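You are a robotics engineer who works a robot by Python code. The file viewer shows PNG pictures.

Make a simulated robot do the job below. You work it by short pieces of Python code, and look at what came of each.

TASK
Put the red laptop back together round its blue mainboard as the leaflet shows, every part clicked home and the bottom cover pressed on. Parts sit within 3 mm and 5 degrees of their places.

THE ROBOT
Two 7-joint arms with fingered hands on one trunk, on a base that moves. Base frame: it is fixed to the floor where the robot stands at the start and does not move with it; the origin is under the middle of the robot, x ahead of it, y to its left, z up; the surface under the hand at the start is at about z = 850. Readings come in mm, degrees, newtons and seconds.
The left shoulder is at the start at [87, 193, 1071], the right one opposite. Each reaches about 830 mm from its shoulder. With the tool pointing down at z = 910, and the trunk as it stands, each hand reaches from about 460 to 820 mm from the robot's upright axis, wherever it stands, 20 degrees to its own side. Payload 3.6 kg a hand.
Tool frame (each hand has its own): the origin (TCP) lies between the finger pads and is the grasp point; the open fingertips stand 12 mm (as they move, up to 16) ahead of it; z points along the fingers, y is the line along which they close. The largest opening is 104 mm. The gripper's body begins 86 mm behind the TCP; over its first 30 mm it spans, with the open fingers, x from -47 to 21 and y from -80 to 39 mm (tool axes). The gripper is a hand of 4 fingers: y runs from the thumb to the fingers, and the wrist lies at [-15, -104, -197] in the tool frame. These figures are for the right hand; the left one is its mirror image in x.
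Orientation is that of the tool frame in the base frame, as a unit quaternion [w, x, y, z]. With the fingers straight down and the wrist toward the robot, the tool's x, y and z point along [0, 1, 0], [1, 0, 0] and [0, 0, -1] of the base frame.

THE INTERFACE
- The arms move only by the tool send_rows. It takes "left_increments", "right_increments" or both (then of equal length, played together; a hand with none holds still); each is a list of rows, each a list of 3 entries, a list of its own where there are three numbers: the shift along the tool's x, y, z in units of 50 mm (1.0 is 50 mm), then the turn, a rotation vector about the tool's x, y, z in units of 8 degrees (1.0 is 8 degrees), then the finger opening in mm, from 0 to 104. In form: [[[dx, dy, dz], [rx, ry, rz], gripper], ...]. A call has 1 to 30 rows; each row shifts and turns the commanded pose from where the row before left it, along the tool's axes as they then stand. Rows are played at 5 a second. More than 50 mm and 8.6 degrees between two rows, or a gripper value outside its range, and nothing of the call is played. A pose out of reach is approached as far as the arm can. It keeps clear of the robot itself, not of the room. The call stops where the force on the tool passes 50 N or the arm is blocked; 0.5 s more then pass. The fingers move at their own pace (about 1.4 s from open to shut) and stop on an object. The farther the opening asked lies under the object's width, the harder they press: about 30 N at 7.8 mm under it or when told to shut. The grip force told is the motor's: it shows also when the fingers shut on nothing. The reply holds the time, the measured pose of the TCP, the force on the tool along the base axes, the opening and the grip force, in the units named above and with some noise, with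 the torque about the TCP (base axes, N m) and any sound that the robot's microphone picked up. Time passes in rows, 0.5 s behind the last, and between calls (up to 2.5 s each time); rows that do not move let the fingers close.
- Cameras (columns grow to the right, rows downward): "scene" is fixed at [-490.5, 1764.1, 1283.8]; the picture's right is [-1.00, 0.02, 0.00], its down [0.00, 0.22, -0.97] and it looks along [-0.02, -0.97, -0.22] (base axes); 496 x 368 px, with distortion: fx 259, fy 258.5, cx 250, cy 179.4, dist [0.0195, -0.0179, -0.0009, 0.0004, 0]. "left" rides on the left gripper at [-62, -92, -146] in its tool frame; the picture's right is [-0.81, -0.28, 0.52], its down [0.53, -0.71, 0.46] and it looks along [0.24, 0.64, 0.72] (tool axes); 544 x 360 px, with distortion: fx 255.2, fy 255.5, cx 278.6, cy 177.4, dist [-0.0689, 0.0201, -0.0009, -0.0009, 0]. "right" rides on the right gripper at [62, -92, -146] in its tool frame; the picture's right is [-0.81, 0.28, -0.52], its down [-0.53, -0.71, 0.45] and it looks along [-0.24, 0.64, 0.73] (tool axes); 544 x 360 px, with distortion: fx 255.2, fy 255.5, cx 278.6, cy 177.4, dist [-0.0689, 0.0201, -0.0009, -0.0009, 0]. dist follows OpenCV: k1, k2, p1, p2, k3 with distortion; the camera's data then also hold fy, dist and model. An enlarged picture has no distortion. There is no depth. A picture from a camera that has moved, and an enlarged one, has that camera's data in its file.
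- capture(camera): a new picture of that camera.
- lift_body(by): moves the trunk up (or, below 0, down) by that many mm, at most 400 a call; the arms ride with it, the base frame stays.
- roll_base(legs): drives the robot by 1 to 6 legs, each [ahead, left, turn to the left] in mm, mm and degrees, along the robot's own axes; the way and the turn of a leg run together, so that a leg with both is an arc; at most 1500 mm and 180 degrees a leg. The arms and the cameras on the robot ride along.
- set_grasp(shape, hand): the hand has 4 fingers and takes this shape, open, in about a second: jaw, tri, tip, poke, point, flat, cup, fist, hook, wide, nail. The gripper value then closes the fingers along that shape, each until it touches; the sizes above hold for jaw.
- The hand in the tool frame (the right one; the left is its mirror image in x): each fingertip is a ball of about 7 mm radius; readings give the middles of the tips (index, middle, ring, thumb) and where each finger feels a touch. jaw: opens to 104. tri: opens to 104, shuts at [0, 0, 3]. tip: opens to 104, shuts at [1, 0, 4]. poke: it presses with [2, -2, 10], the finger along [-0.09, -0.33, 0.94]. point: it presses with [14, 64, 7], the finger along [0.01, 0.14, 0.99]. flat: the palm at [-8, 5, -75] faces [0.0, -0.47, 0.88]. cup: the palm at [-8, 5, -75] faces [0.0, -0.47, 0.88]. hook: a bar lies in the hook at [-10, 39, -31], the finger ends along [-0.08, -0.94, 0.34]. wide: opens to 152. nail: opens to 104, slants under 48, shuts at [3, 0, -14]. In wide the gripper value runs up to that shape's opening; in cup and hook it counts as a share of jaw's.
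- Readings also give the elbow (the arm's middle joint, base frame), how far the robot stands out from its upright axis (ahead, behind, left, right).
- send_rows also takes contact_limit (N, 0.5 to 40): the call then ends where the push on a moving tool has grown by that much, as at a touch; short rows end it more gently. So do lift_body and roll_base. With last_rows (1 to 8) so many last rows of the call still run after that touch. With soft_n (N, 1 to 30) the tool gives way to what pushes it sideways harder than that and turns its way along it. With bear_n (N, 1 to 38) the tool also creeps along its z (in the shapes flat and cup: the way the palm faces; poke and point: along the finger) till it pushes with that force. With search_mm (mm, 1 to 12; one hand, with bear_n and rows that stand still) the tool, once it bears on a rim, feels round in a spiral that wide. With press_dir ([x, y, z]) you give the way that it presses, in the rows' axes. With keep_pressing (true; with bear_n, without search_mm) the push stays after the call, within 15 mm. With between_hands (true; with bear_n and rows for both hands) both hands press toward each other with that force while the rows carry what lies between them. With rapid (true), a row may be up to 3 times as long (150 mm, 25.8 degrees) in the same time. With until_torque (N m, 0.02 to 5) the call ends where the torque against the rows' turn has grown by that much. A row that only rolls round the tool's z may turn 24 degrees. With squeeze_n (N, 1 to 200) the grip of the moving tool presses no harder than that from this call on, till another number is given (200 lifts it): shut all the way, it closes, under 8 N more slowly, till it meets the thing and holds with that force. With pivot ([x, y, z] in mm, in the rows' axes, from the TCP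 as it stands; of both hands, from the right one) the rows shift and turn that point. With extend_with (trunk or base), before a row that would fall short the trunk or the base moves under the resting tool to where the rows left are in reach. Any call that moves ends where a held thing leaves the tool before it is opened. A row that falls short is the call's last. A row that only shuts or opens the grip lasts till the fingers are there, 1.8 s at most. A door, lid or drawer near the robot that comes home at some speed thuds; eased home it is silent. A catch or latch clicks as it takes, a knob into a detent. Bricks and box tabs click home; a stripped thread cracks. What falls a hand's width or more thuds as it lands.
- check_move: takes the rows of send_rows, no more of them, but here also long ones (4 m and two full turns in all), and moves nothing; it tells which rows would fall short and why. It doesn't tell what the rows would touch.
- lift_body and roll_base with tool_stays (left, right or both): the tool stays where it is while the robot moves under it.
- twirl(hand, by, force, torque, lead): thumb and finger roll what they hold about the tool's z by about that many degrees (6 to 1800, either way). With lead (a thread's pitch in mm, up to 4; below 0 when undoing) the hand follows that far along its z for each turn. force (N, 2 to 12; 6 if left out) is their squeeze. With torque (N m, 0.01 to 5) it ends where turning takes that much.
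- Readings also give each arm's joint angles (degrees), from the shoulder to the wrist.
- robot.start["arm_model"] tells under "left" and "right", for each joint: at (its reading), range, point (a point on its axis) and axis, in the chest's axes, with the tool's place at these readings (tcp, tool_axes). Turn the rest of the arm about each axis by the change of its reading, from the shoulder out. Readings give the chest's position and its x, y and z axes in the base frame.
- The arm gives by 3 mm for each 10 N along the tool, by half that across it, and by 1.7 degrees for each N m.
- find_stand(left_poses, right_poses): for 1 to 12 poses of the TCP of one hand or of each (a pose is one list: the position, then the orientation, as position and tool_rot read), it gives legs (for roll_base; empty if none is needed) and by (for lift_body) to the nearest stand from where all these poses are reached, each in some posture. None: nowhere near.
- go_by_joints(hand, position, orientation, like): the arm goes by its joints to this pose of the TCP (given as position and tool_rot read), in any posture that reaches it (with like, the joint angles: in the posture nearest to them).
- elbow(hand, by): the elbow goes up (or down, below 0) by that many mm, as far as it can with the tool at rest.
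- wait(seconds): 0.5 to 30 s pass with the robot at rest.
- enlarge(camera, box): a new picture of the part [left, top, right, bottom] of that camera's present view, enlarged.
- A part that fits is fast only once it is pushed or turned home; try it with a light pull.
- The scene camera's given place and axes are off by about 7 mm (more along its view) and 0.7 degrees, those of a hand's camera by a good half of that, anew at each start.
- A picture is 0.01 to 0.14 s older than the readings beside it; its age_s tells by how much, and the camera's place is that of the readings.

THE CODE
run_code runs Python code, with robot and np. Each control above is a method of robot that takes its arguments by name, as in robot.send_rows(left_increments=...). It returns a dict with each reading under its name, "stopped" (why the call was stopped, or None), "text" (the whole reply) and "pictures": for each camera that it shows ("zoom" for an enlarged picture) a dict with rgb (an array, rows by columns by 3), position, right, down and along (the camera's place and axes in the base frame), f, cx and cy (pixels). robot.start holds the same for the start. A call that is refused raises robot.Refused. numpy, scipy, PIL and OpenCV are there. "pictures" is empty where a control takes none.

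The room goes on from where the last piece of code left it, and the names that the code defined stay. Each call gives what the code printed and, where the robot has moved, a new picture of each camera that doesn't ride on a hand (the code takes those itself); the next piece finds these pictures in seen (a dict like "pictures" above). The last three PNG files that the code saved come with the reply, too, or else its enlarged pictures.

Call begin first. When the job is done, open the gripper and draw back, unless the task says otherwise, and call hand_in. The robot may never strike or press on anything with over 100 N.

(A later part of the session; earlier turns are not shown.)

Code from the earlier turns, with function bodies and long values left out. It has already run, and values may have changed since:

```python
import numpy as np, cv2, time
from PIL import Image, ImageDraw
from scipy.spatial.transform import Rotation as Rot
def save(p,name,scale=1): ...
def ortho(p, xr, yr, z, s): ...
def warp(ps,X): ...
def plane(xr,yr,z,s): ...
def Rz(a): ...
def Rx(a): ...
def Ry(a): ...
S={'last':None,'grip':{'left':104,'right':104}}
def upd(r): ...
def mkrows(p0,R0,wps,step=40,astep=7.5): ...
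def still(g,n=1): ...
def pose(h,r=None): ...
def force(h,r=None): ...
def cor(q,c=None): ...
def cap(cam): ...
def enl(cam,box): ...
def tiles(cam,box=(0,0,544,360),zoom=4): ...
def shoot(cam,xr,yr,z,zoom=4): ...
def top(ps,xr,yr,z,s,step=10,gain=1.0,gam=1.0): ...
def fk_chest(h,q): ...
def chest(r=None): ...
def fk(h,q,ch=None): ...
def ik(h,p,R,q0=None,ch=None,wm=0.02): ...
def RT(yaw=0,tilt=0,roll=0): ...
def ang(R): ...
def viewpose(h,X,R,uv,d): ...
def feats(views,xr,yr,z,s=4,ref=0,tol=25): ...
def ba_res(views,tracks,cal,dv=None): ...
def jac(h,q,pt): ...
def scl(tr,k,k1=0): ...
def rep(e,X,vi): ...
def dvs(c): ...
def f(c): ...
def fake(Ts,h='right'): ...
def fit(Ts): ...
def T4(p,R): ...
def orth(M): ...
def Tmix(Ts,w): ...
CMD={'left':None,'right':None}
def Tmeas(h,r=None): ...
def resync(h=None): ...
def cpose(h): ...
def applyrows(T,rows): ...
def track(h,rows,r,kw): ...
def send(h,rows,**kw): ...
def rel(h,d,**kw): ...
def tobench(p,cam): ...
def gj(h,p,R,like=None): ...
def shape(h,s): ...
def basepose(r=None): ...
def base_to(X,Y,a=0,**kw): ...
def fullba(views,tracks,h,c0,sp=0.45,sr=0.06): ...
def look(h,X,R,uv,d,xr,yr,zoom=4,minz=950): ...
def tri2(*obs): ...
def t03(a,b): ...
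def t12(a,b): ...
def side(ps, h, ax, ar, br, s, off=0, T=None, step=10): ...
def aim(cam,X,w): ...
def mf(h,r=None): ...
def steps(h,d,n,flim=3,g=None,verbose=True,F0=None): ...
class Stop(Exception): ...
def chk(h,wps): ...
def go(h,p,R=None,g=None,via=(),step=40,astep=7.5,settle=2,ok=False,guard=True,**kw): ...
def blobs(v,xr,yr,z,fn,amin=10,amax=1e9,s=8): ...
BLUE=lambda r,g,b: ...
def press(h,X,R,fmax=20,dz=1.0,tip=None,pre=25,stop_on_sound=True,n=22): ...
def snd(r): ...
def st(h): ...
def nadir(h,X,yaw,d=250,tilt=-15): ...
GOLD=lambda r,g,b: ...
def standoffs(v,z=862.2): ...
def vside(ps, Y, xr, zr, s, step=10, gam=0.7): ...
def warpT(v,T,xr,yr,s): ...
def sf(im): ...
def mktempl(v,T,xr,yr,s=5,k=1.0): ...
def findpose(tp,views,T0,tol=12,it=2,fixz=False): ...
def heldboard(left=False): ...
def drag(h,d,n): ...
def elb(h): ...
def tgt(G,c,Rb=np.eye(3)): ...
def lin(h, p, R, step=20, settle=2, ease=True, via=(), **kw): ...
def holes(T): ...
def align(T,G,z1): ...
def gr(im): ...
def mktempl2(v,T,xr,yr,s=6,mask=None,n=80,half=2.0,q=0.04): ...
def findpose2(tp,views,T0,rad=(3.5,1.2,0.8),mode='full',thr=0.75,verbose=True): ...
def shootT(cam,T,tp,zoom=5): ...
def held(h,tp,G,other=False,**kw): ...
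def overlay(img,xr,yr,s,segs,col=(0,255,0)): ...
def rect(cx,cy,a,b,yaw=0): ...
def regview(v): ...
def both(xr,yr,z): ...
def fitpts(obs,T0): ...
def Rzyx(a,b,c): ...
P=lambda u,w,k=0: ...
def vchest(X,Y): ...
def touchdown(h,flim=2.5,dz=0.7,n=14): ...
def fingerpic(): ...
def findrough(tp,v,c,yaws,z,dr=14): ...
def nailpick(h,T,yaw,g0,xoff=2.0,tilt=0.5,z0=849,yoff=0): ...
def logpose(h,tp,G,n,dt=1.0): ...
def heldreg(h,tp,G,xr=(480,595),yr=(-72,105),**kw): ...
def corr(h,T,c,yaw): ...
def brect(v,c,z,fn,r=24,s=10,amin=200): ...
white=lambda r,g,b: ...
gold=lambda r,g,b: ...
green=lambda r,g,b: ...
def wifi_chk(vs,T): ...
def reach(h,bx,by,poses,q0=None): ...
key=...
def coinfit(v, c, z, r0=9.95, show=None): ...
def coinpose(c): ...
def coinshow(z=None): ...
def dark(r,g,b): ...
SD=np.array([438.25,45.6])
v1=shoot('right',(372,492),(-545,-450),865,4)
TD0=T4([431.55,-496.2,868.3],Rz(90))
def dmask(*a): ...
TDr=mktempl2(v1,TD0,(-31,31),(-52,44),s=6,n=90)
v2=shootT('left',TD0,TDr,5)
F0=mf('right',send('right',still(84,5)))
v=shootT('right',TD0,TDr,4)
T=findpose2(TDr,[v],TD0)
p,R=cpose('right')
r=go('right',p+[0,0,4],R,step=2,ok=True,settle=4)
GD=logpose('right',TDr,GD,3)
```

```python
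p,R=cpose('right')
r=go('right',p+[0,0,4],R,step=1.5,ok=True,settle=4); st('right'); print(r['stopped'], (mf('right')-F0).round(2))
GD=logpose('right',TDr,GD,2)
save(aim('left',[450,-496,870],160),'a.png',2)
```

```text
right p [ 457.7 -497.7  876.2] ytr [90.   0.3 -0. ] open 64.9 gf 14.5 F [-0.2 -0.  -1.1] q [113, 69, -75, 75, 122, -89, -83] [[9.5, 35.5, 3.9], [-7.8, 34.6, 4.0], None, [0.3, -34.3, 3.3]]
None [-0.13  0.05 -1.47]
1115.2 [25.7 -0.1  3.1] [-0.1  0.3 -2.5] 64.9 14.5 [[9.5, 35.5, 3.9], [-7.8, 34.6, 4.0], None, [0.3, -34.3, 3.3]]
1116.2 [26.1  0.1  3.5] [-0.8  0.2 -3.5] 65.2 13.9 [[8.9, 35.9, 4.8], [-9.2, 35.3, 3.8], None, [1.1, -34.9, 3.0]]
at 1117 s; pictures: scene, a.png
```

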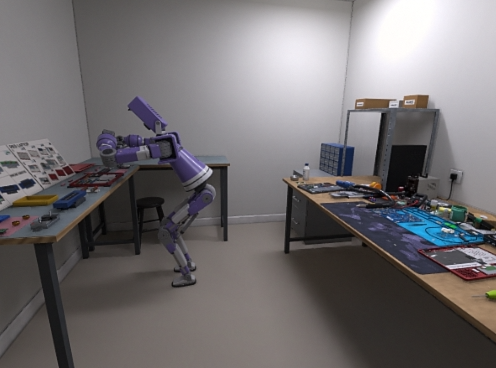

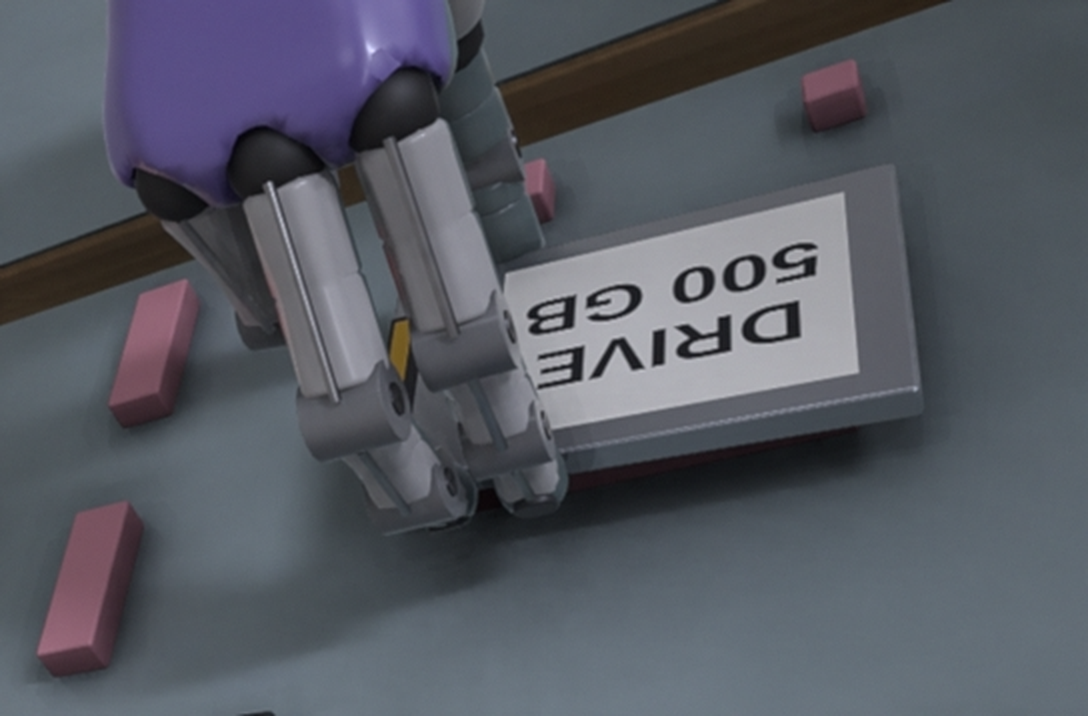

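```python
GD=logpose('right',TDr,GD,6,dt=1.0)
```

```text
1117.2 [26.  -0.   3.4] [-0.6  0.2 -3.5] 65.2 14.3 [[9.0, 34.5, 3.1], [-9.5, 34.1, 4.2], None, [0.0, -34.8, 2.2]]
1118.2 [25.8 -0.1  3.5] [-0.3  0.2 -3.5] 65.2 14.0 [[8.6, 34.9, 4.0], [-9.4, 35.0, 4.6], None, [0.6, -35.4, 3.4]]
1119.2 [25.8 -0.1  3.5] [-0.3  0.2 -3.5] 65.2 14.1 [[8.9, 34.6, 4.6], [-8.3, 35.1, 3.7], None, [0.1, -35.1, 3.4]]
1120.2 [25.8 -0.1  3.5] [-0.3  0.2 -3.5] 65.2 14.1 [[8.7, 34.5, 4.1], [-9.1, 34.9, 4.1], None, [-0.5, -34.9, 2.6]]
1121.2 [25.8 -0.1  3.5] [-0.3  0.2 -3.5] 65.2 13.7 [[9.2, 35.2, 4.8], [-9.1, 34.7, 3.9], None, [-0.2, -34.5, 3.3]]
1122.2 [25.5  0.2  3.7] [-0.7  0.3 -3.8] 65.7 13.9 [[8.5, 35.5, 2.9], [-9.1, 34.8, 4.2], None, [-0.2, -35.5, 3.0]]
at 1123 s; pictures: scene, 3257_zoom.png, 3258_zoom.png, 3259_zoom.png
```

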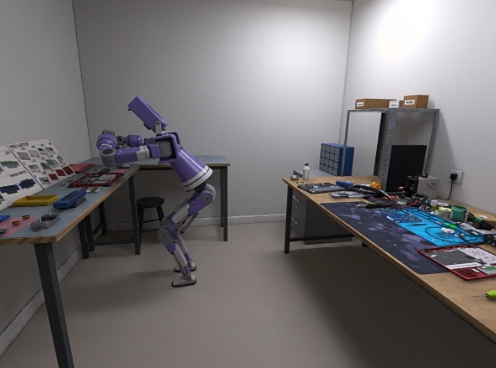

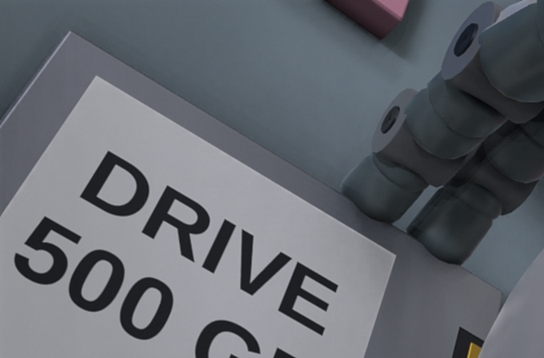

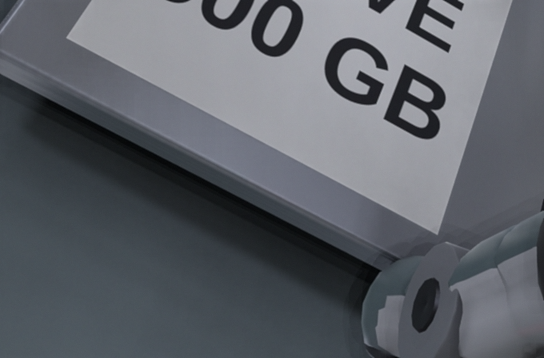

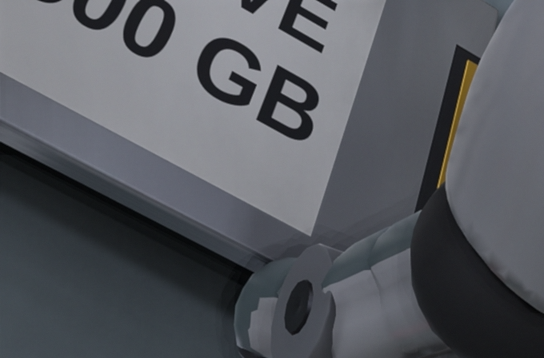

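```python
p,R=cpose('right')
go('right',[p[0],p[1],869.6],R,step=2,settle=4,ok=True); st('right')
r=send('right',still(78,6),squeeze_n=200); S['grip']['right']=78; st('right')
v=shootT('right',TD0,TDr,4); T=findpose2(TDr,[v],TD0); G=np.linalg.inv(v[0]['T'])@T; print(G[:3,3].round(2))
p,R=cpose('right'); d=R@(G[:3,3]-[25.5,0,0.7]); print(d)
go('right',p+d,R,settle=5)
v=shootT('right',TD0,TDr,4); T=findpose2(TDr,[v],TD0); G=np.linalg.inv(v[0]['T'])@T; print(G[:3,3].round(2)); st('right')
```

```text
right p [ 457.9 -496.9  869.1] ytr [89.8  0.4  0.1] open 64.0 gf 13.5 F [ 0.4 -0.2  0.1] q [113, 69, -75, 75, 122, -89, -84] [[9.1, 34.1, 3.2], [-9.4, 34.6, 4.2], None, [-0.2, -34.9, 3.3]]
right p [ 457.9 -496.9  869.1] ytr [89.8  0.4  0.1] open 77.6 gf 0.2 F [0.  0.  0.1] q [112, 69, -75, 75, 122, -89, -84] 
  n [73] rms 0.013 pos [ 432.23 -497.48  868.04] ypr [89.8  -0.03  0.04] camshift [-0.  0. -0.]
[25.47 -0.69  1.74]
[ 0.03219504 -0.68526156 -1.04478183]
  n [73] rms 0.013 pos [ 432.15 -497.59  867.9 ] ypr [89.78 -0.02  0.07] camshift [ 0.  0. -0.]
[25.46 -0.71  0.71]
right p [ 457.8 -496.7  868.3] ytr [89.8  0.4  0.1] open 77.6 gf 0.0 F [-0.  0.  0.] q [112, 69, -76, 75, 122, -88, -84]
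at 1129 s; pictures: scene, 3272_zoom.png, 3273_zoom.png, 3274_zoom.png
```

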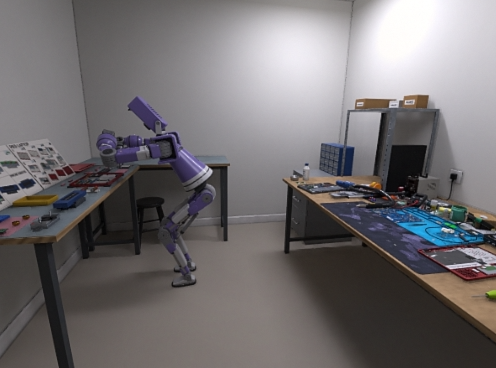

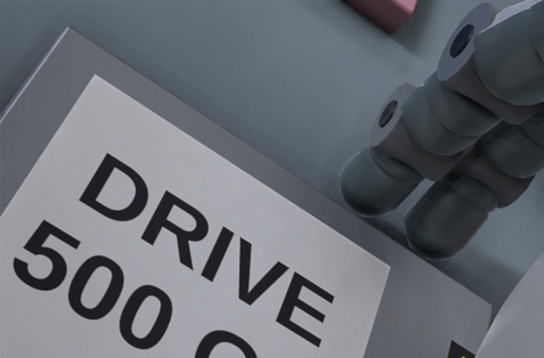

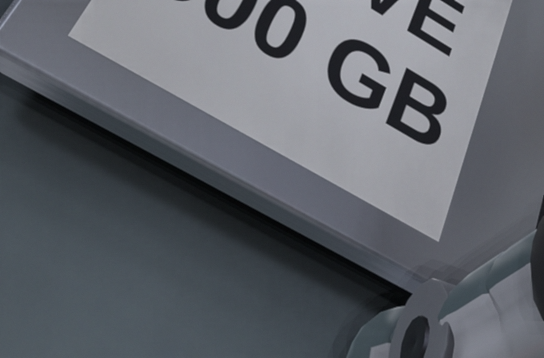

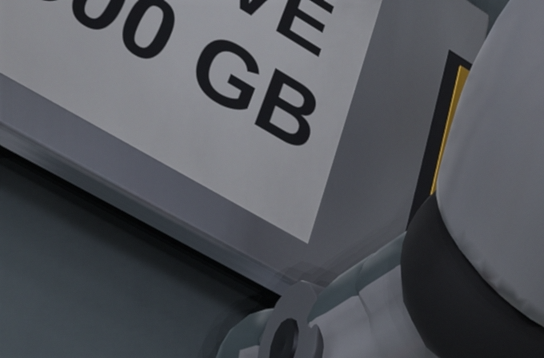

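```python
r=send('right',still(70,4)); r=send('right',still(61,6)); S['grip']['right']=61; st('right')
v=shootT('right',TD0,TDr,4); T=findpose2(TDr,[v],TD0); GD=np.linalg.inv(v[0]['T'])@T
p,R=cpose('right')
r=go('right',p+[0,0,9],R,step=2,ok=True,settle=3); st('right'); print(r['stopped'])
GD=logpose('right',TDr,GD,8,dt=1.0)
save(aim('left',[450,-496,870],160),'a.png',1)
```

```text
right p [ 457.9 -496.7  868.2] ytr [89.7  0.4  0.1] open 65.0 gf 14.7 F [-0.  -0.   0.2] q [112, 69, -75, 75, 122, -88, -84] [[9.7, 35.2, 4.1], [-8.3, 34.9, 3.8], None, [0.6, -34.9, 3.1]]
  n [73] rms 0.014 pos [ 431.71 -497.38  868.  ] ypr [90.33  0.    0.04] camshift [ 0.  0. -0.]
right p [ 457.4 -497.7  876.8] ytr [89.8  0.4  0.1] open 64.7 gf 14.3 F [ 0.  -0.1 -0.8] q [118, 69, -82, 75, 124, -88, -84] [[8.0, 34.9, 4.1], [-8.1, 35.2, 4.1], None, [0.2, -35.4, 2.9]]
None
1133.9 [25.8 -0.4  2.2] [ 0.2  0.4 -3.1] 64.7 14.3 [[8.0, 34.9, 4.1], [-8.1, 35.2, 4.1], None, [0.2, -35.4, 2.9]]
1134.9 [25.8 -0.4  2.2] [ 0.2  0.4 -3.1] 64.7 14.3 [[8.6, 35.2, 4.0], [-7.5, 35.1, 3.6], None, [-0.2, -34.9, 2.6]]
1135.9 [25.8 -0.4  2.2] [ 0.2  0.4 -3.1] 64.7 15.0 [[8.0, 34.7, 3.9], [-8.2, 35.3, 3.7], None, [0.3, -34.9, 3.1]]
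1136.9 [25.8 -0.4  2.2] [ 0.3  0.4 -3.1] 64.7 15.0 [[8.4, 34.9, 4.0], [-8.2, 34.4, 3.6], None, [-0.4, -35.2, 3.9]]
1137.9 [25.5 -0.7  2.5] [ 0.9  0.3 -4.1] 64.8 15.5 [[8.1, 34.7, 3.9], [-8.0, 35.4, 4.5], None, [-0.5, -34.3, 3.2]]
1138.9 [25.7 -0.8  2.5] [ 0.6  0.6 -4.2] 64.4 11.2 [[9.1, 35.2, 4.1], [-9.0, 35.4, 4.5], None, [-0.2, -35.0, 2.6]]
1139.9 [25.9 -0.6  2.8] [ 0.1  0.2 -4.8] 64.9 13.2 [[8.5, 35.2, 3.4], [-9.4, 35.2, 4.4], None, [0.3, -34.8, 3.9]]
1140.9 [25.8 -0.6  2.8] [ 0.4  0.3 -4.7] 64.9 13.7 [[7.9, 34.5, 4.5], [-9.3, 34.1, 4.0], None, [0.2, -34.9, 2.6]]
at 1142 s; pictures: scene, a.png
```

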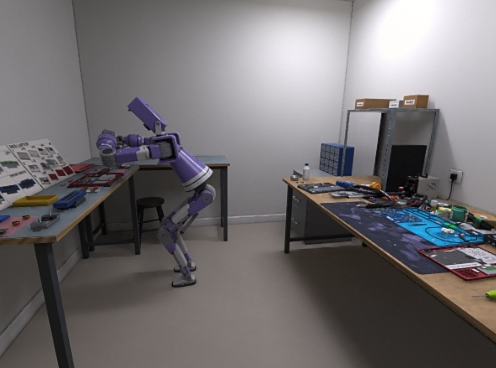

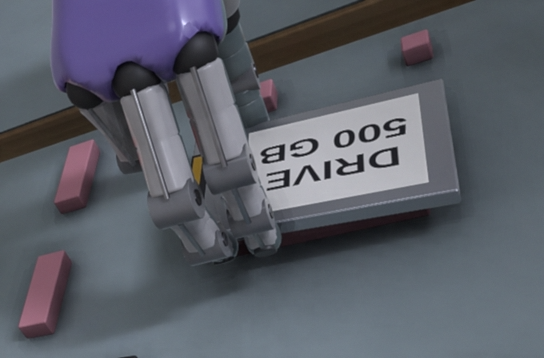

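```python
r=send('right',still(57,5)); S['grip']['right']=57; st('right')
GD=logpose('right',TDr,GD,8,dt=1.0)
save(aim('left',[450,-496,870],160),'a.png',1)
```

```text
right p [ 457.3 -497.7  876.8] ytr [89.8  0.4  0.1] open 63.5 gf 23.8 F [-0.1  0.2 -0.9] q [118, 69, -82, 75, 124, -88, -84] [[7.9, 35.0, 3.8], [-8.4, 35.1, 3.4], None, [-0.6, -35.3, 3.5]]
1143.4 [25.8 -0.6  3.3] [ 0.3  0.2 -6.1] 63.5 23.8 [[7.9, 35.0, 3.8], [-8.4, 35.1, 3.4], None, [-0.6, -35.3, 3.5]]
1144.4 [26.  -0.6  3. ] [ 0.2  0.1 -5.3] 61.2 16.3 [[8.1, 35.1, 4.2], [-8.2, 35.2, 3.6], None, [0.0, -35.4, 3.3]]
1145.4 [25.7 -0.6  3.3] [ 0.2  0.2 -6. ] 61.7 21.8 [[7.8, 34.8, 3.9], [-8.1, 34.6, 3.8], None, [0.4, -34.5, 3.2]]
1146.4 [25.9 -1.   3.2] [ 0.6  0.1 -6. ] 62.2 19.1 [[9.2, 35.5, 4.4], [-8.1, 35.0, 4.1], None, [0.2, -34.8, 3.3]]
1147.4 [25.7 -0.7  3.6] [ 0.3  0.1 -6.5] 61.0 17.0 [[8.2, 34.6, 3.6], [-9.7, 35.1, 4.5], None, [0.3, -34.3, 3.3]]
1148.4 [25.9 -0.8  3.2] [ 0.3  0.1 -6.2] 61.1 16.6 [[7.4, 35.4, 3.7], [-7.9, 35.3, 4.4], None, [0.1, -34.8, 2.0]]
1149.4 [25.9 -0.8  3.2] [ 0.3  0.1 -6.2] 61.1 15.6 [[7.8, 33.7, 4.4], [-8.4, 34.8, 4.1], None, [0.1, -35.6, 2.4]]
1150.4 [25.9 -0.8  3.2] [ 0.3  0.1 -6.2] 61.1 15.2 [[7.9, 35.0, 3.9], [-7.8, 35.3, 4.2], None, [0.1, -35.0, 2.8]]
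at 1151 s; pictures: scene, a.png
```

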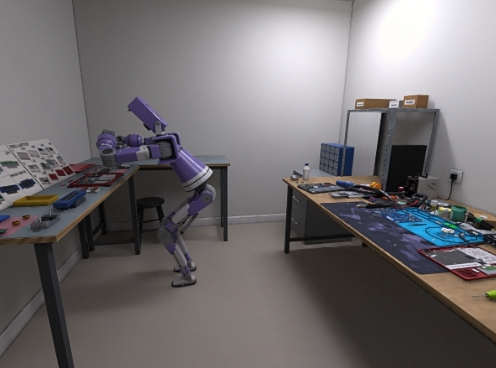

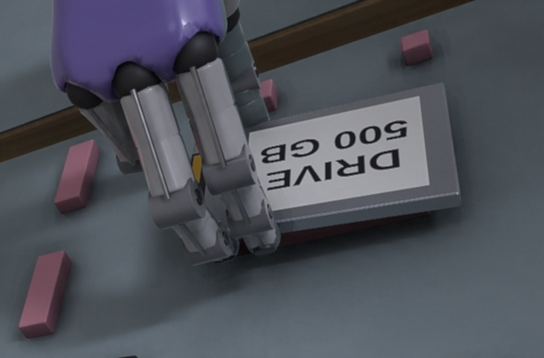

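```python
go('left',[470,215,975],RT(-45,10),via=[([490,0,1000],RT(-50,12))],step=40); st('left')
GD=logpose('right',TDr,GD,1,dt=0.5)
def Rp(yaw,pitch=0,roll=0): return Rzyx(yaw,pitch,roll)
for c,Rb in [([432,-490,893],Rp(90,0,-3)),([432,-330,895],Rp(30,0,-3)),([436,-150,895],Rp(0,0,-3))]:
    p,R=tgt(GD,c,Rb); q,e,m=ik('right',p,R); print(p.round(1),ang(R).round(1),round(e,1),round(m))
    r=lin('right',p,R,step=22,settle=1); print(r['stopped']); GD=logpose('right',TDr,GD,1,dt=0.5)
    if r['stopped'] or not S['last'].get('right_touch'): break
save(cap('right'),'a.png',2)
```

```text
left p [471.1 215.9 975.3] ytr [-45.2  10.    0.3] open 0.1 gf 0.0 F [-0.5  1.   0.1] q [93, 79, -40, 98, 110, -69, -30] 
1154.5 [25.9 -0.8  3.5] [ 0.3  0.1 -6.6] 61.1 16.0 [[7.8, 34.4, 4.0], [-8.4, 34.3, 3.2], None, [-1.3, -35.3, 3.0]]
[ 458.1 -489.4  894.8] [89.7  0.1  3.6] 0.0 24
None
1155.8 [25.7 -0.9  3.7] [ 0.6  0.3 -7. ] 61.5 17.2 [[9.6, 35.0, 4.3], [-8.6, 34.4, 4.2], None, [0.1, -34.8, 3.3]]
[ 445.5 -352.1  896.9] [29.4  0.3  4. ] 0.0 21
None
1159.6 [25.5 -0.9  4.6] [ 0.2  0.2 -8.3] 62.6 17.2 [[7.7, 34.9, 4.1], [-8.8, 34.3, 3.4], None, [0.0, -34.7, 3.1]]
[ 436.7 -175.8  897.2] [-0.2  0.2  5.3] 0.0 14
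None
1163.4 [25.4 -1.   6.2] [  0.7   0.2 -11.3] 63.0 28.3 [[7.7, 35.2, 3.6], [-9.0, 34.8, 4.0], None, [0.1, -34.9, 3.1]]
at 1164 s; pictures: scene, a.png
```

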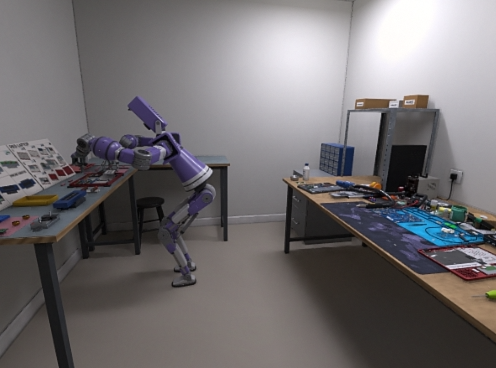

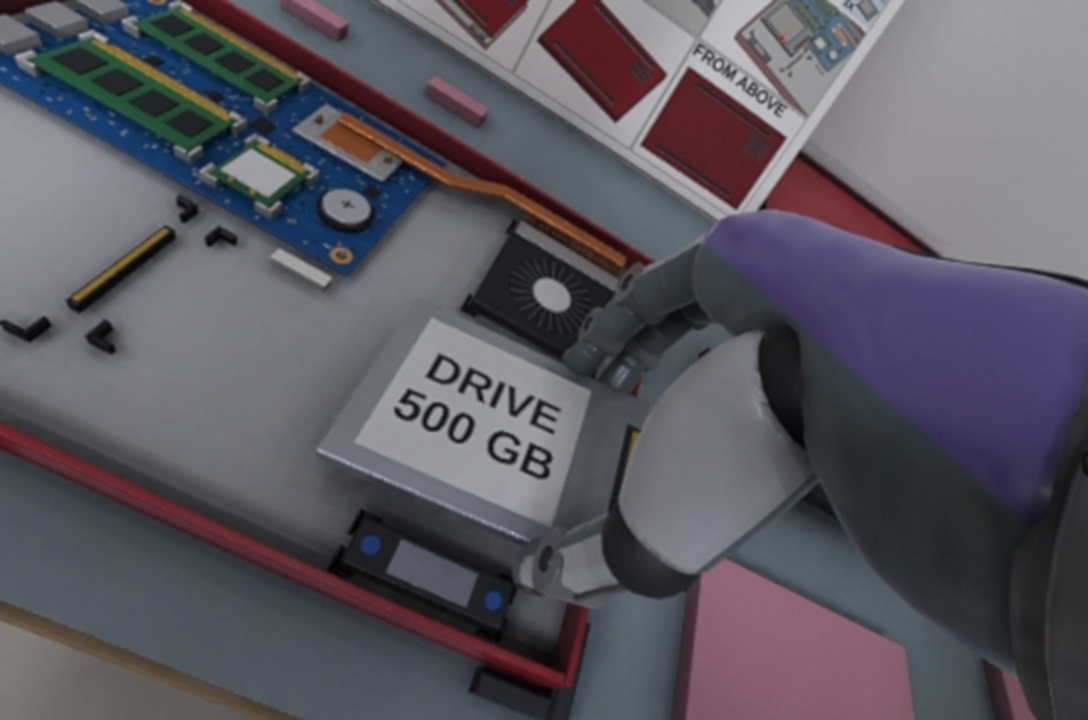

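```python
def dpose(G,n=1):
    v=regview(shoot('right',(400,590),(-20,105),870,4)); T=findpose2(TDr,[v],CMD['right']@G,rad=(4,1.5,0.8))
    return T,(G if T is None else np.linalg.inv(CMD['right'])@T)
def Ldown(T): return (T@[0,49.8,-7,1])[:3]
def poseL(Lp,roll,yaw=0,pitch=0):
    Rb=Rp(yaw,pitch,roll); return np.array(Lp,float)-Rb@[0,49.8,-7],Rb
GD=logpose('right',TDr,GD,1,dt=0.5) if False else GD
c,Rb=poseL([SD[0],SD[1]+48.8,872],-6)
p,R=tgt(GD,c,Rb); print(p.round(1),ang(R).round(1))
r=lin('right',p,R,step=30,settle=2); st('right')
T,GD=dpose(GD); print('L',Ldown(T).round(2))
for zt in (865.5,):
    c,Rb=poseL([SD[0],SD[1]+48.8,zt],-6); p,R=tgt(GD,c,Rb); print(p.round(1),ang(R).round(1))
    r=lin('right',p,R,step=4,settle=2); T,GD=dpose(GD); print('L',Ldown(T).round(2), mf('right').round(1))
for zt in (862,859.6):
    L=Ldown(T)
    if L[2]<861: break
    c,Rb=poseL([SD[0],SD[1]+48.9,zt],-6); p,R=tgt(GD,c,Rb); print(p.round(1),ang(R).round(1))
    r=go('right',p,R,step=1.5,settle=2,ok=True); T,GD=dpose(GD); print('L',Ldown(T).round(2), mf('right').round(1), r['stopped'])
    if np.linalg.norm(mf('right'))>3: break
st('right')
save(aim('left',[438,50,866],170),'a.png',2); save(cap('right'),'b.png',2)
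```

```text
[438.9  19.8 888. ] [-0.7  0.2  5.3]
right p [439.8  18.4 887.7] ytr [-0.7  0.   5.4] open 61.5 gf 18.8 F [-0.8 -0.1 -1.2] q [124, 2, -88, 102, 53, -94, 101] [[8.1, 34.6, 6.2], [-8.9, 34.4, 3.9], None, [-0.2, -35.4, 3.1]]
  matches [53] rms 0.047 pos [533.44  15.57 862.13] ypr [ 0.01  0.03 -0.01] camshift [0. 0. 0.]
  n [73] rms 0.015 pos [438.1   45.   881.31] ypr [  0.07   1.39 -11.99] camshift [-0.  0.  0.]
L [437.63  92.26 864.12]
[439.   19.7 881.7] [-0.9  1.4 11.3]
  matches [43] rms 0.048 pos [533.81  15.35 861.96] ypr [-0.12 -0.04 -0.17] camshift [-0.  0. -0.]
  n [73] rms 0.014 pos [437.65  45.1  876.49] ypr [-0.09  0.85 -8.5 ] camshift [-0.  0.  0.]
L [437.52  93.32 862.21] [-1.4  0.4 -0.4]
[439.6  19.9 878.4] [-0.9  2.3 13.8]
  matches [55] rms 0.045 pos [534.91  16.   862.23] ypr [-0.22  0.08 -0.05] camshift [ 0. -0. -0.]
  n [73] rms 0.018 pos [438.09  44.93 873.42] ypr [ 0.18  1.86 -6.32] camshift [-0. -0.  0.]
L [437.54  93.66 860.99] [-2.9 -1.1  0.3] None
right p [440.2  20.1 878.7] ytr [-1.   2.2 14.1] open 60.6 gf 15.2 F [-2.9 -1.1  0.3] q [120, 7, -88, 108, 46, -89, 107] [[6.4, 34.5, 9.7], [-9.2, 35.9, 4.0], None, [-0.3, -33.8, 3.1]]
at 1170 s; pictures: scene, a.png, b.png
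```

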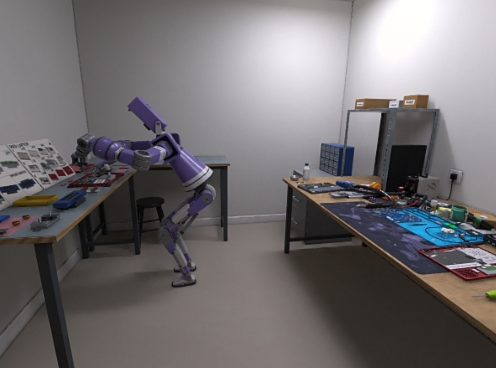

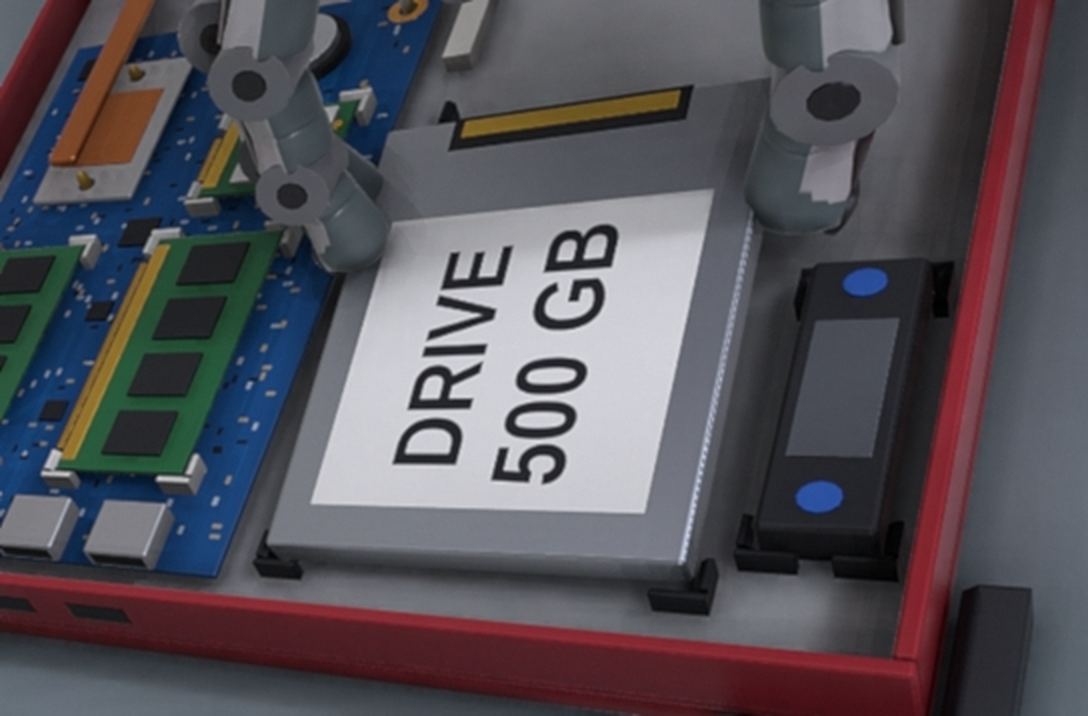

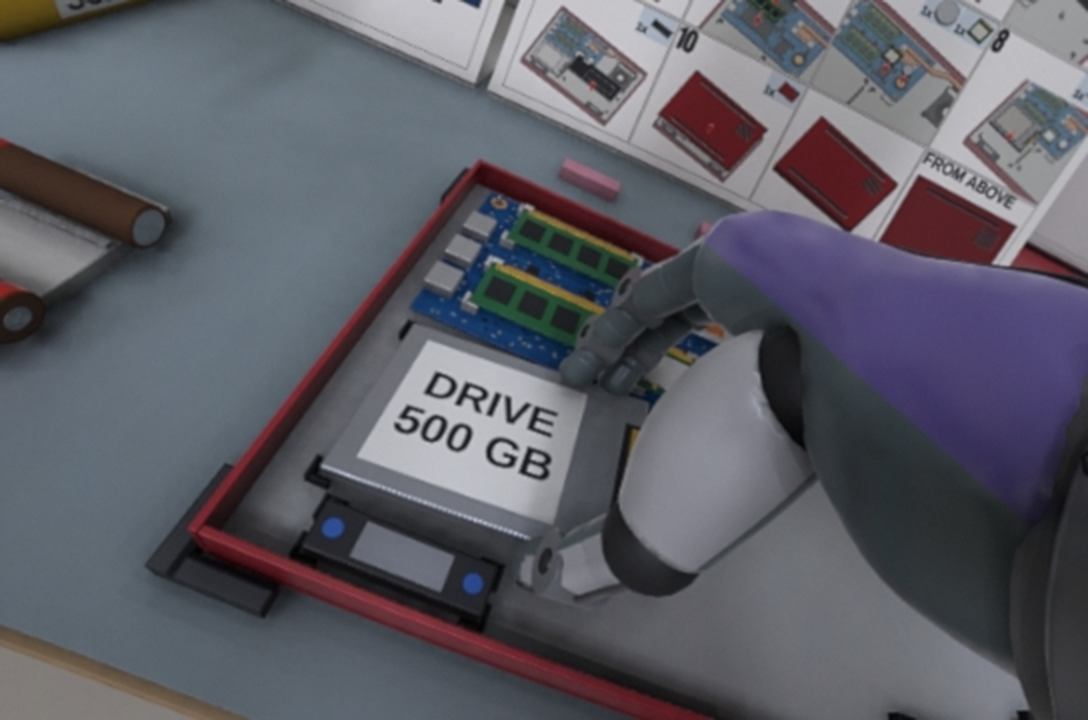

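```python
p,R=cpose('right')
r=go('right',p+[-1.5,0,0],R,settle=3,ok=True); st('right')
T,GD=dpose(GD); print('L',Ldown(T).round(2), mf('right').round(1))
vs=both((395,590),(-20,110),868)
T2=findpose2(TDr,[vs[1]],T,rad=(4,1.5,0.8)); print('L left cam',Ldown(T2).round(2))
Image.fromarray(np.hstack([top(v,(390,490),(65,110),863.3,10,5,gam=0.7) for v in vs])).save('a.png')
save(aim('left',[438,90,866],100),'b.png',2)
```

```text
right p [437.9  18.8 879.9] ytr [-1.   2.3 14.2] open 60.7 gf 15.4 F [-1.7 -0.3  0. ] q [120, 7, -88, 108, 46, -89, 107] [[7.4, 33.5, 8.8], [-9.3, 35.8, 3.9], None, [0.1, -34.0, 3.9]]
  matches [54] rms 0.04 pos [534.39  15.76 861.65] ypr [-0.13  0.08 -0.03] camshift [ 0. -0. -0.]
  n [73] rms 0.018 pos [437.25  45.56 873.6 ] ypr [-0.74  1.77 -6.62] camshift [-0. -0. -0.]
L [437.49  94.22 860.91] [-1.7 -0.3  0. ]
  matches [69] rms 0.038 pos [534.38  15.74 861.69] ypr [-0.14  0.07 -0.09] camshift [-0. -0. -0.]
  matches [48] rms 0.053 pos [533.72  14.98 863.23] ypr [-0.19  0.08 -0.21] camshift [ 0.  0. -0.]
  n [78] rms 0.044 pos [437.15  47.7  874.51] ypr [-0.66  1.69 -6.35] camshift [-0. -0.  0.]
L left cam [437.34  96.42 862.05]
at 1171 s; pictures: scene, a.png, b.png
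```

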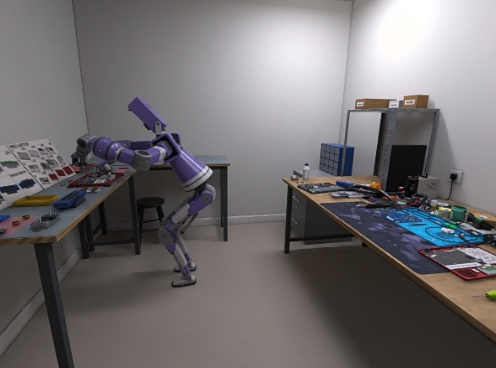

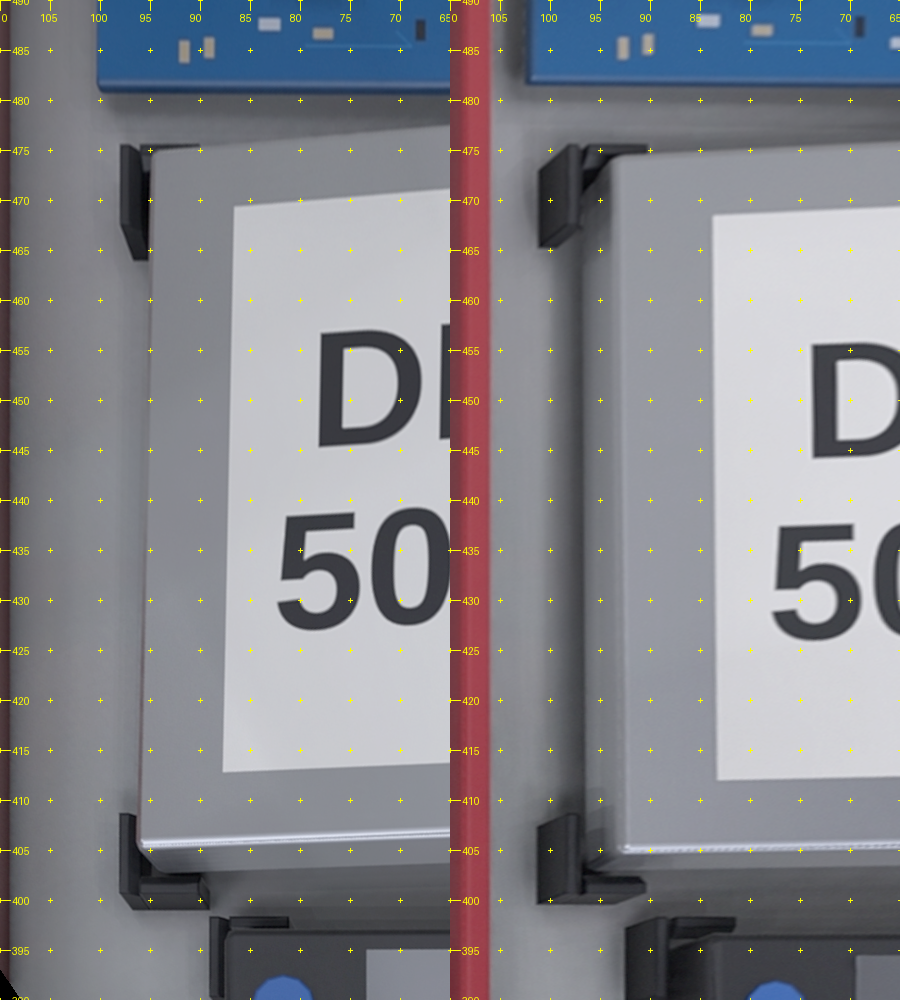

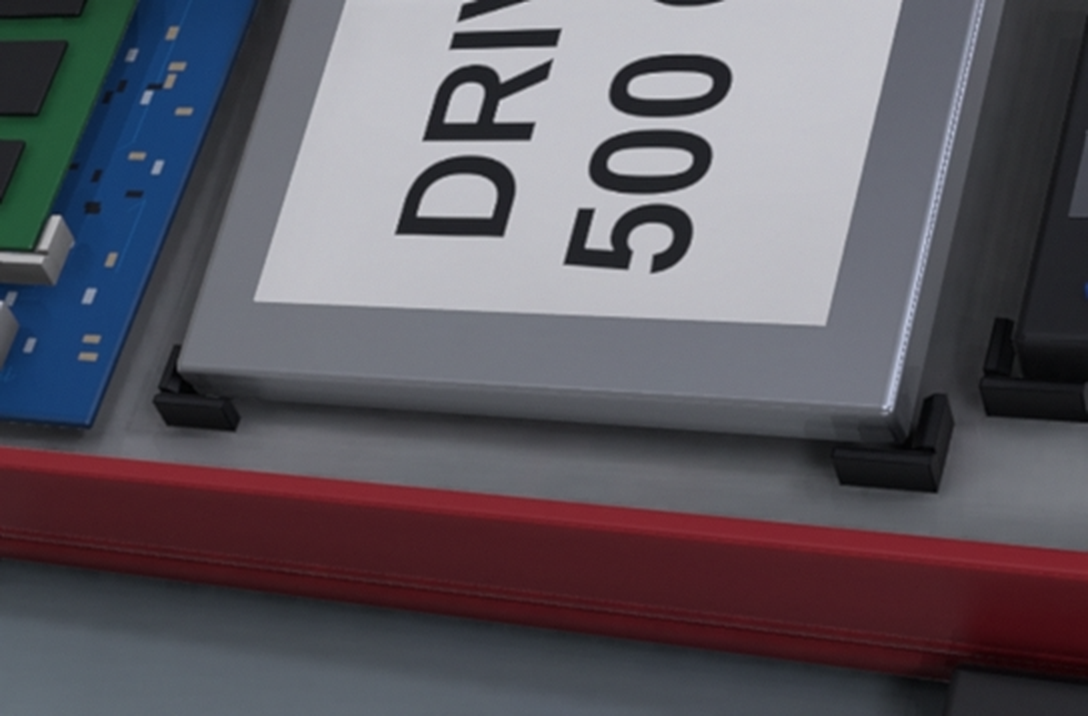

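```python
def swing(dR,piv,d=(0,0,0)):
    p,R=cpose('right'); pn=np.array(piv)+dR@(p-np.array(piv))+np.array(d,float)
    return go('right',pn,dR@R,step=1.5,astep=1.0,settle=3,ok=True)
piv=Ldown(T)
r=swing(Rzyx(1.0,-0.9,0.5),piv,(-0.3,0.2,-0.3)); T,GD=dpose(GD); print('L',Ldown(T).round(2), mf('right').round(1), r.get('right_touch'))
for i in range(3):
    piv=Ldown(T)
    r=swing(Rzyx(0,-0.3 if i<2 else 0,0.9),piv); T,GD=dpose(GD); F=mf('right'); print('L',Ldown(T).round(2), F.round(1), r.get('right_touch'))
    if F[2]>1.6 or np.linalg.norm(F)>3.5: break
st('right')
save(aim('left',[438,40,866],170),'a.png',2)
```

```text
matches [46] rms 0.037 pos [534.63  15.94 862.09] ypr [-0.26  0.08 -0.12] camshift [-0.  0.  0.]
  n [73] rms 0.018 pos [437.79  45.66 872.45] ypr [ 0.28  0.75 -5.86] camshift [0. 0. 0.]
L [437.39  94.48 860.4 ] [-1.1 -1.   0.6] [[8.0, 35.1, 9.4], [-8.4, 35.7, 3.6], None, [0.1, -33.9, 3.6]]
  matches [44] rms 0.048 pos [534.64  15.3  861.8 ] ypr [-0.28  0.02 -0.16] camshift [-0.  0.  0.]
  n [73] rms 0.019 pos [438.12  45.55 872.02] ypr [ 0.79  0.58 -5.46] camshift [-0.  0.  0.]
L [437.32  94.45 860.32] [-1.2  0.1  0. ] [[6.3, 34.9, 9.2], [-8.5, 37.0, 4.5], None, [0.5, -33.1, 3.0]]
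  matches [46] rms 0.047 pos [534.19  15.59 862.32] ypr [-0.26 -0.08 -0.17] camshift [-0.  0.  0.]
  n [73] rms 0.019 pos [437.91  45.47 870.94] ypr [ 0.64  0.43 -4.18] camshift [0. 0. 0.]
L [437.28  94.62 860.32] [-1.1  0.   0.3] [[6.0, 35.0, 9.4], [-7.8, 37.0, 3.9], None, [-0.4, -33.3, 2.7]]
  matches [43] rms 0.04 pos [534.5   16.03 861.86] ypr [-0.29  0.05  0.03] camshift [ 0. -0.  0.]
  n [73] rms 0.02 pos [438.25  45.36 870.29] ypr [ 0.97  0.25 -3.75] camshift [0. 0. 0.]
L [437.37  94.59 860.04] [-1.3 -0.4  0.8] [[6.3, 33.4, 9.2], [-8.4, 37.1, 3.3], None, [0.1, -32.8, 3.0]]
right p [439.7  20.  874.2] ytr [-0.   3.9 17.1] open 60.5 gf 12.5 F [-1.3 -0.4  0.8] q [119, 9, -89, 111, 42, -86, 108] [[6.3, 33.4, 9.2], [-8.4, 37.1, 3.3], None, [0.1, -32.8, 3.0]]
at 1175 s; pictures: scene, a.png
```

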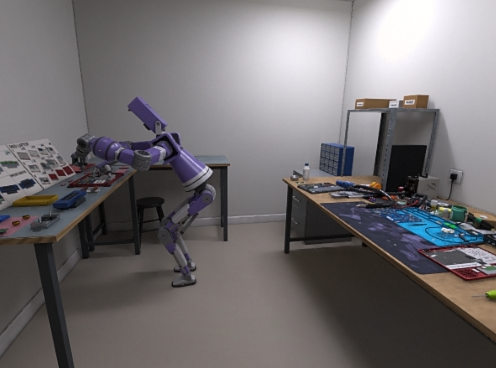

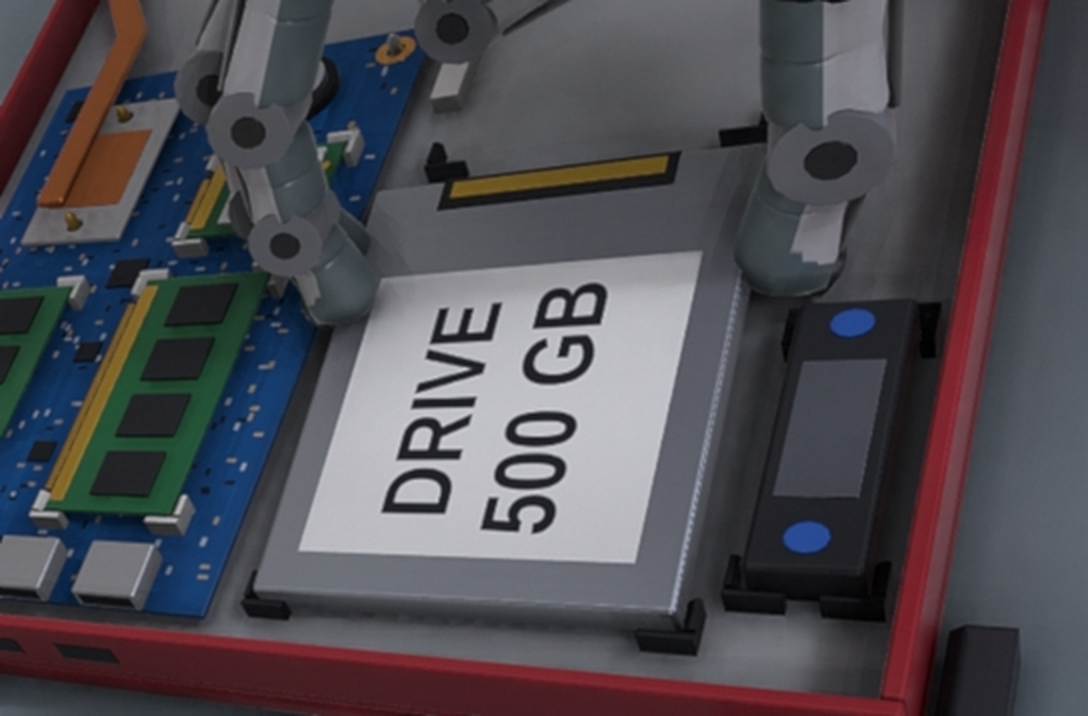

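```python
piv=Ldown(T)
r=swing(Rzyx(-0.85,0,0),piv,(0,0.8,0)); T,GD=dpose(GD); print('L',Ldown(T).round(2), mf('right').round(1), r.get('right_touch'))
for i in range(2):
    piv=Ldown(T); y=Rot.from_matrix(T[:3,:3]).as_euler('ZYX',degrees=True)[0]
    r=swing(Rzyx(np.clip(-0.8*y,-0.4,0.4),0,0.7),piv,(0,np.clip(95.3-piv[1],0,0.4),0)); T,GD=dpose(GD); F=mf('right'); print('L',Ldown(T).round(2), F.round(1), r.get('right_touch'))
    if F[2]>1.8 or np.linalg.norm(F)>3.5: break
st('right')
vs=both((395,590),(-20,110),868)
Image.fromarray(np.hstack([top(v,(390,490),(-20,110),863.3,6,10,gam=0.7) for v in vs])).save('a.png')
save(aim('left',[438,20,866],120),'b.png',2)
```

```text
matches [51] rms 0.039 pos [534.12  15.85 862.61] ypr [-0.33  0.11 -0.04] camshift [-0.  0.  0.]
  n [73] rms 0.02 pos [437.49  45.75 869.82] ypr [ 0.06  0.21 -3.16] camshift [-0. -0.  0.]
L [437.4   95.09 860.08] [-1.  -0.   0.5] [[6.8, 34.8, 9.0], [-8.0, 36.4, 4.4], None, [0.0, -33.0, 2.2]]
  matches [47] rms 0.039 pos [534.31  16.05 862.06] ypr [-0.19  0.12 -0.  ] camshift [ 0. -0. -0.]
  n [73] rms 0.02 pos [437.32  45.87 870.02] ypr [-0.13  0.09 -3.51] camshift [-0. -0.  0.]
L [437.41  95.15 859.99] [-1.3 -0.   0.3] [[6.5, 33.2, 9.6], [-8.0, 36.9, 3.3], None, [-0.5, -33.2, 3.7]]
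  matches [48] rms 0.041 pos [534.5   16.15 862.28] ypr [-0.2  -0.06 -0.01] camshift [-0. -0.  0.]
  n [73] rms 0.02 pos [437.25  45.94 869.72] ypr [-0.28  0.63 -2.76] camshift [ 0.  0. -0.]
L [437.39  95.34 860.34] [-0.4 -0.5  2.8] [[7.3, 34.3, 9.1], [-8.1, 36.7, 3.8], None, [-1.3, -35.0, 5.1]]
right p [436.9  19.7 874.7] ytr [-1.2  3.5 18.6] open 60.3 gf 13.3 F [-0.4 -0.5  2.8] q [119, 9, -89, 112, 41, -86, 110] [[7.3, 34.3, 9.1], [-8.1, 36.7, 3.8], None, [-1.3, -35.0, 5.1]]
  matches [67] rms 0.032 pos [534.4   16.1  862.32] ypr [-0.21 -0.06  0.02] camshift [0. 0. 0.]
  matches [46] rms 0.057 pos [533.8   15.02 863.14] ypr [-0.19  0.03 -0.14] camshift [ 0. -0.  0.]
at 1177 s; pictures: scene, a.png, b.png
```

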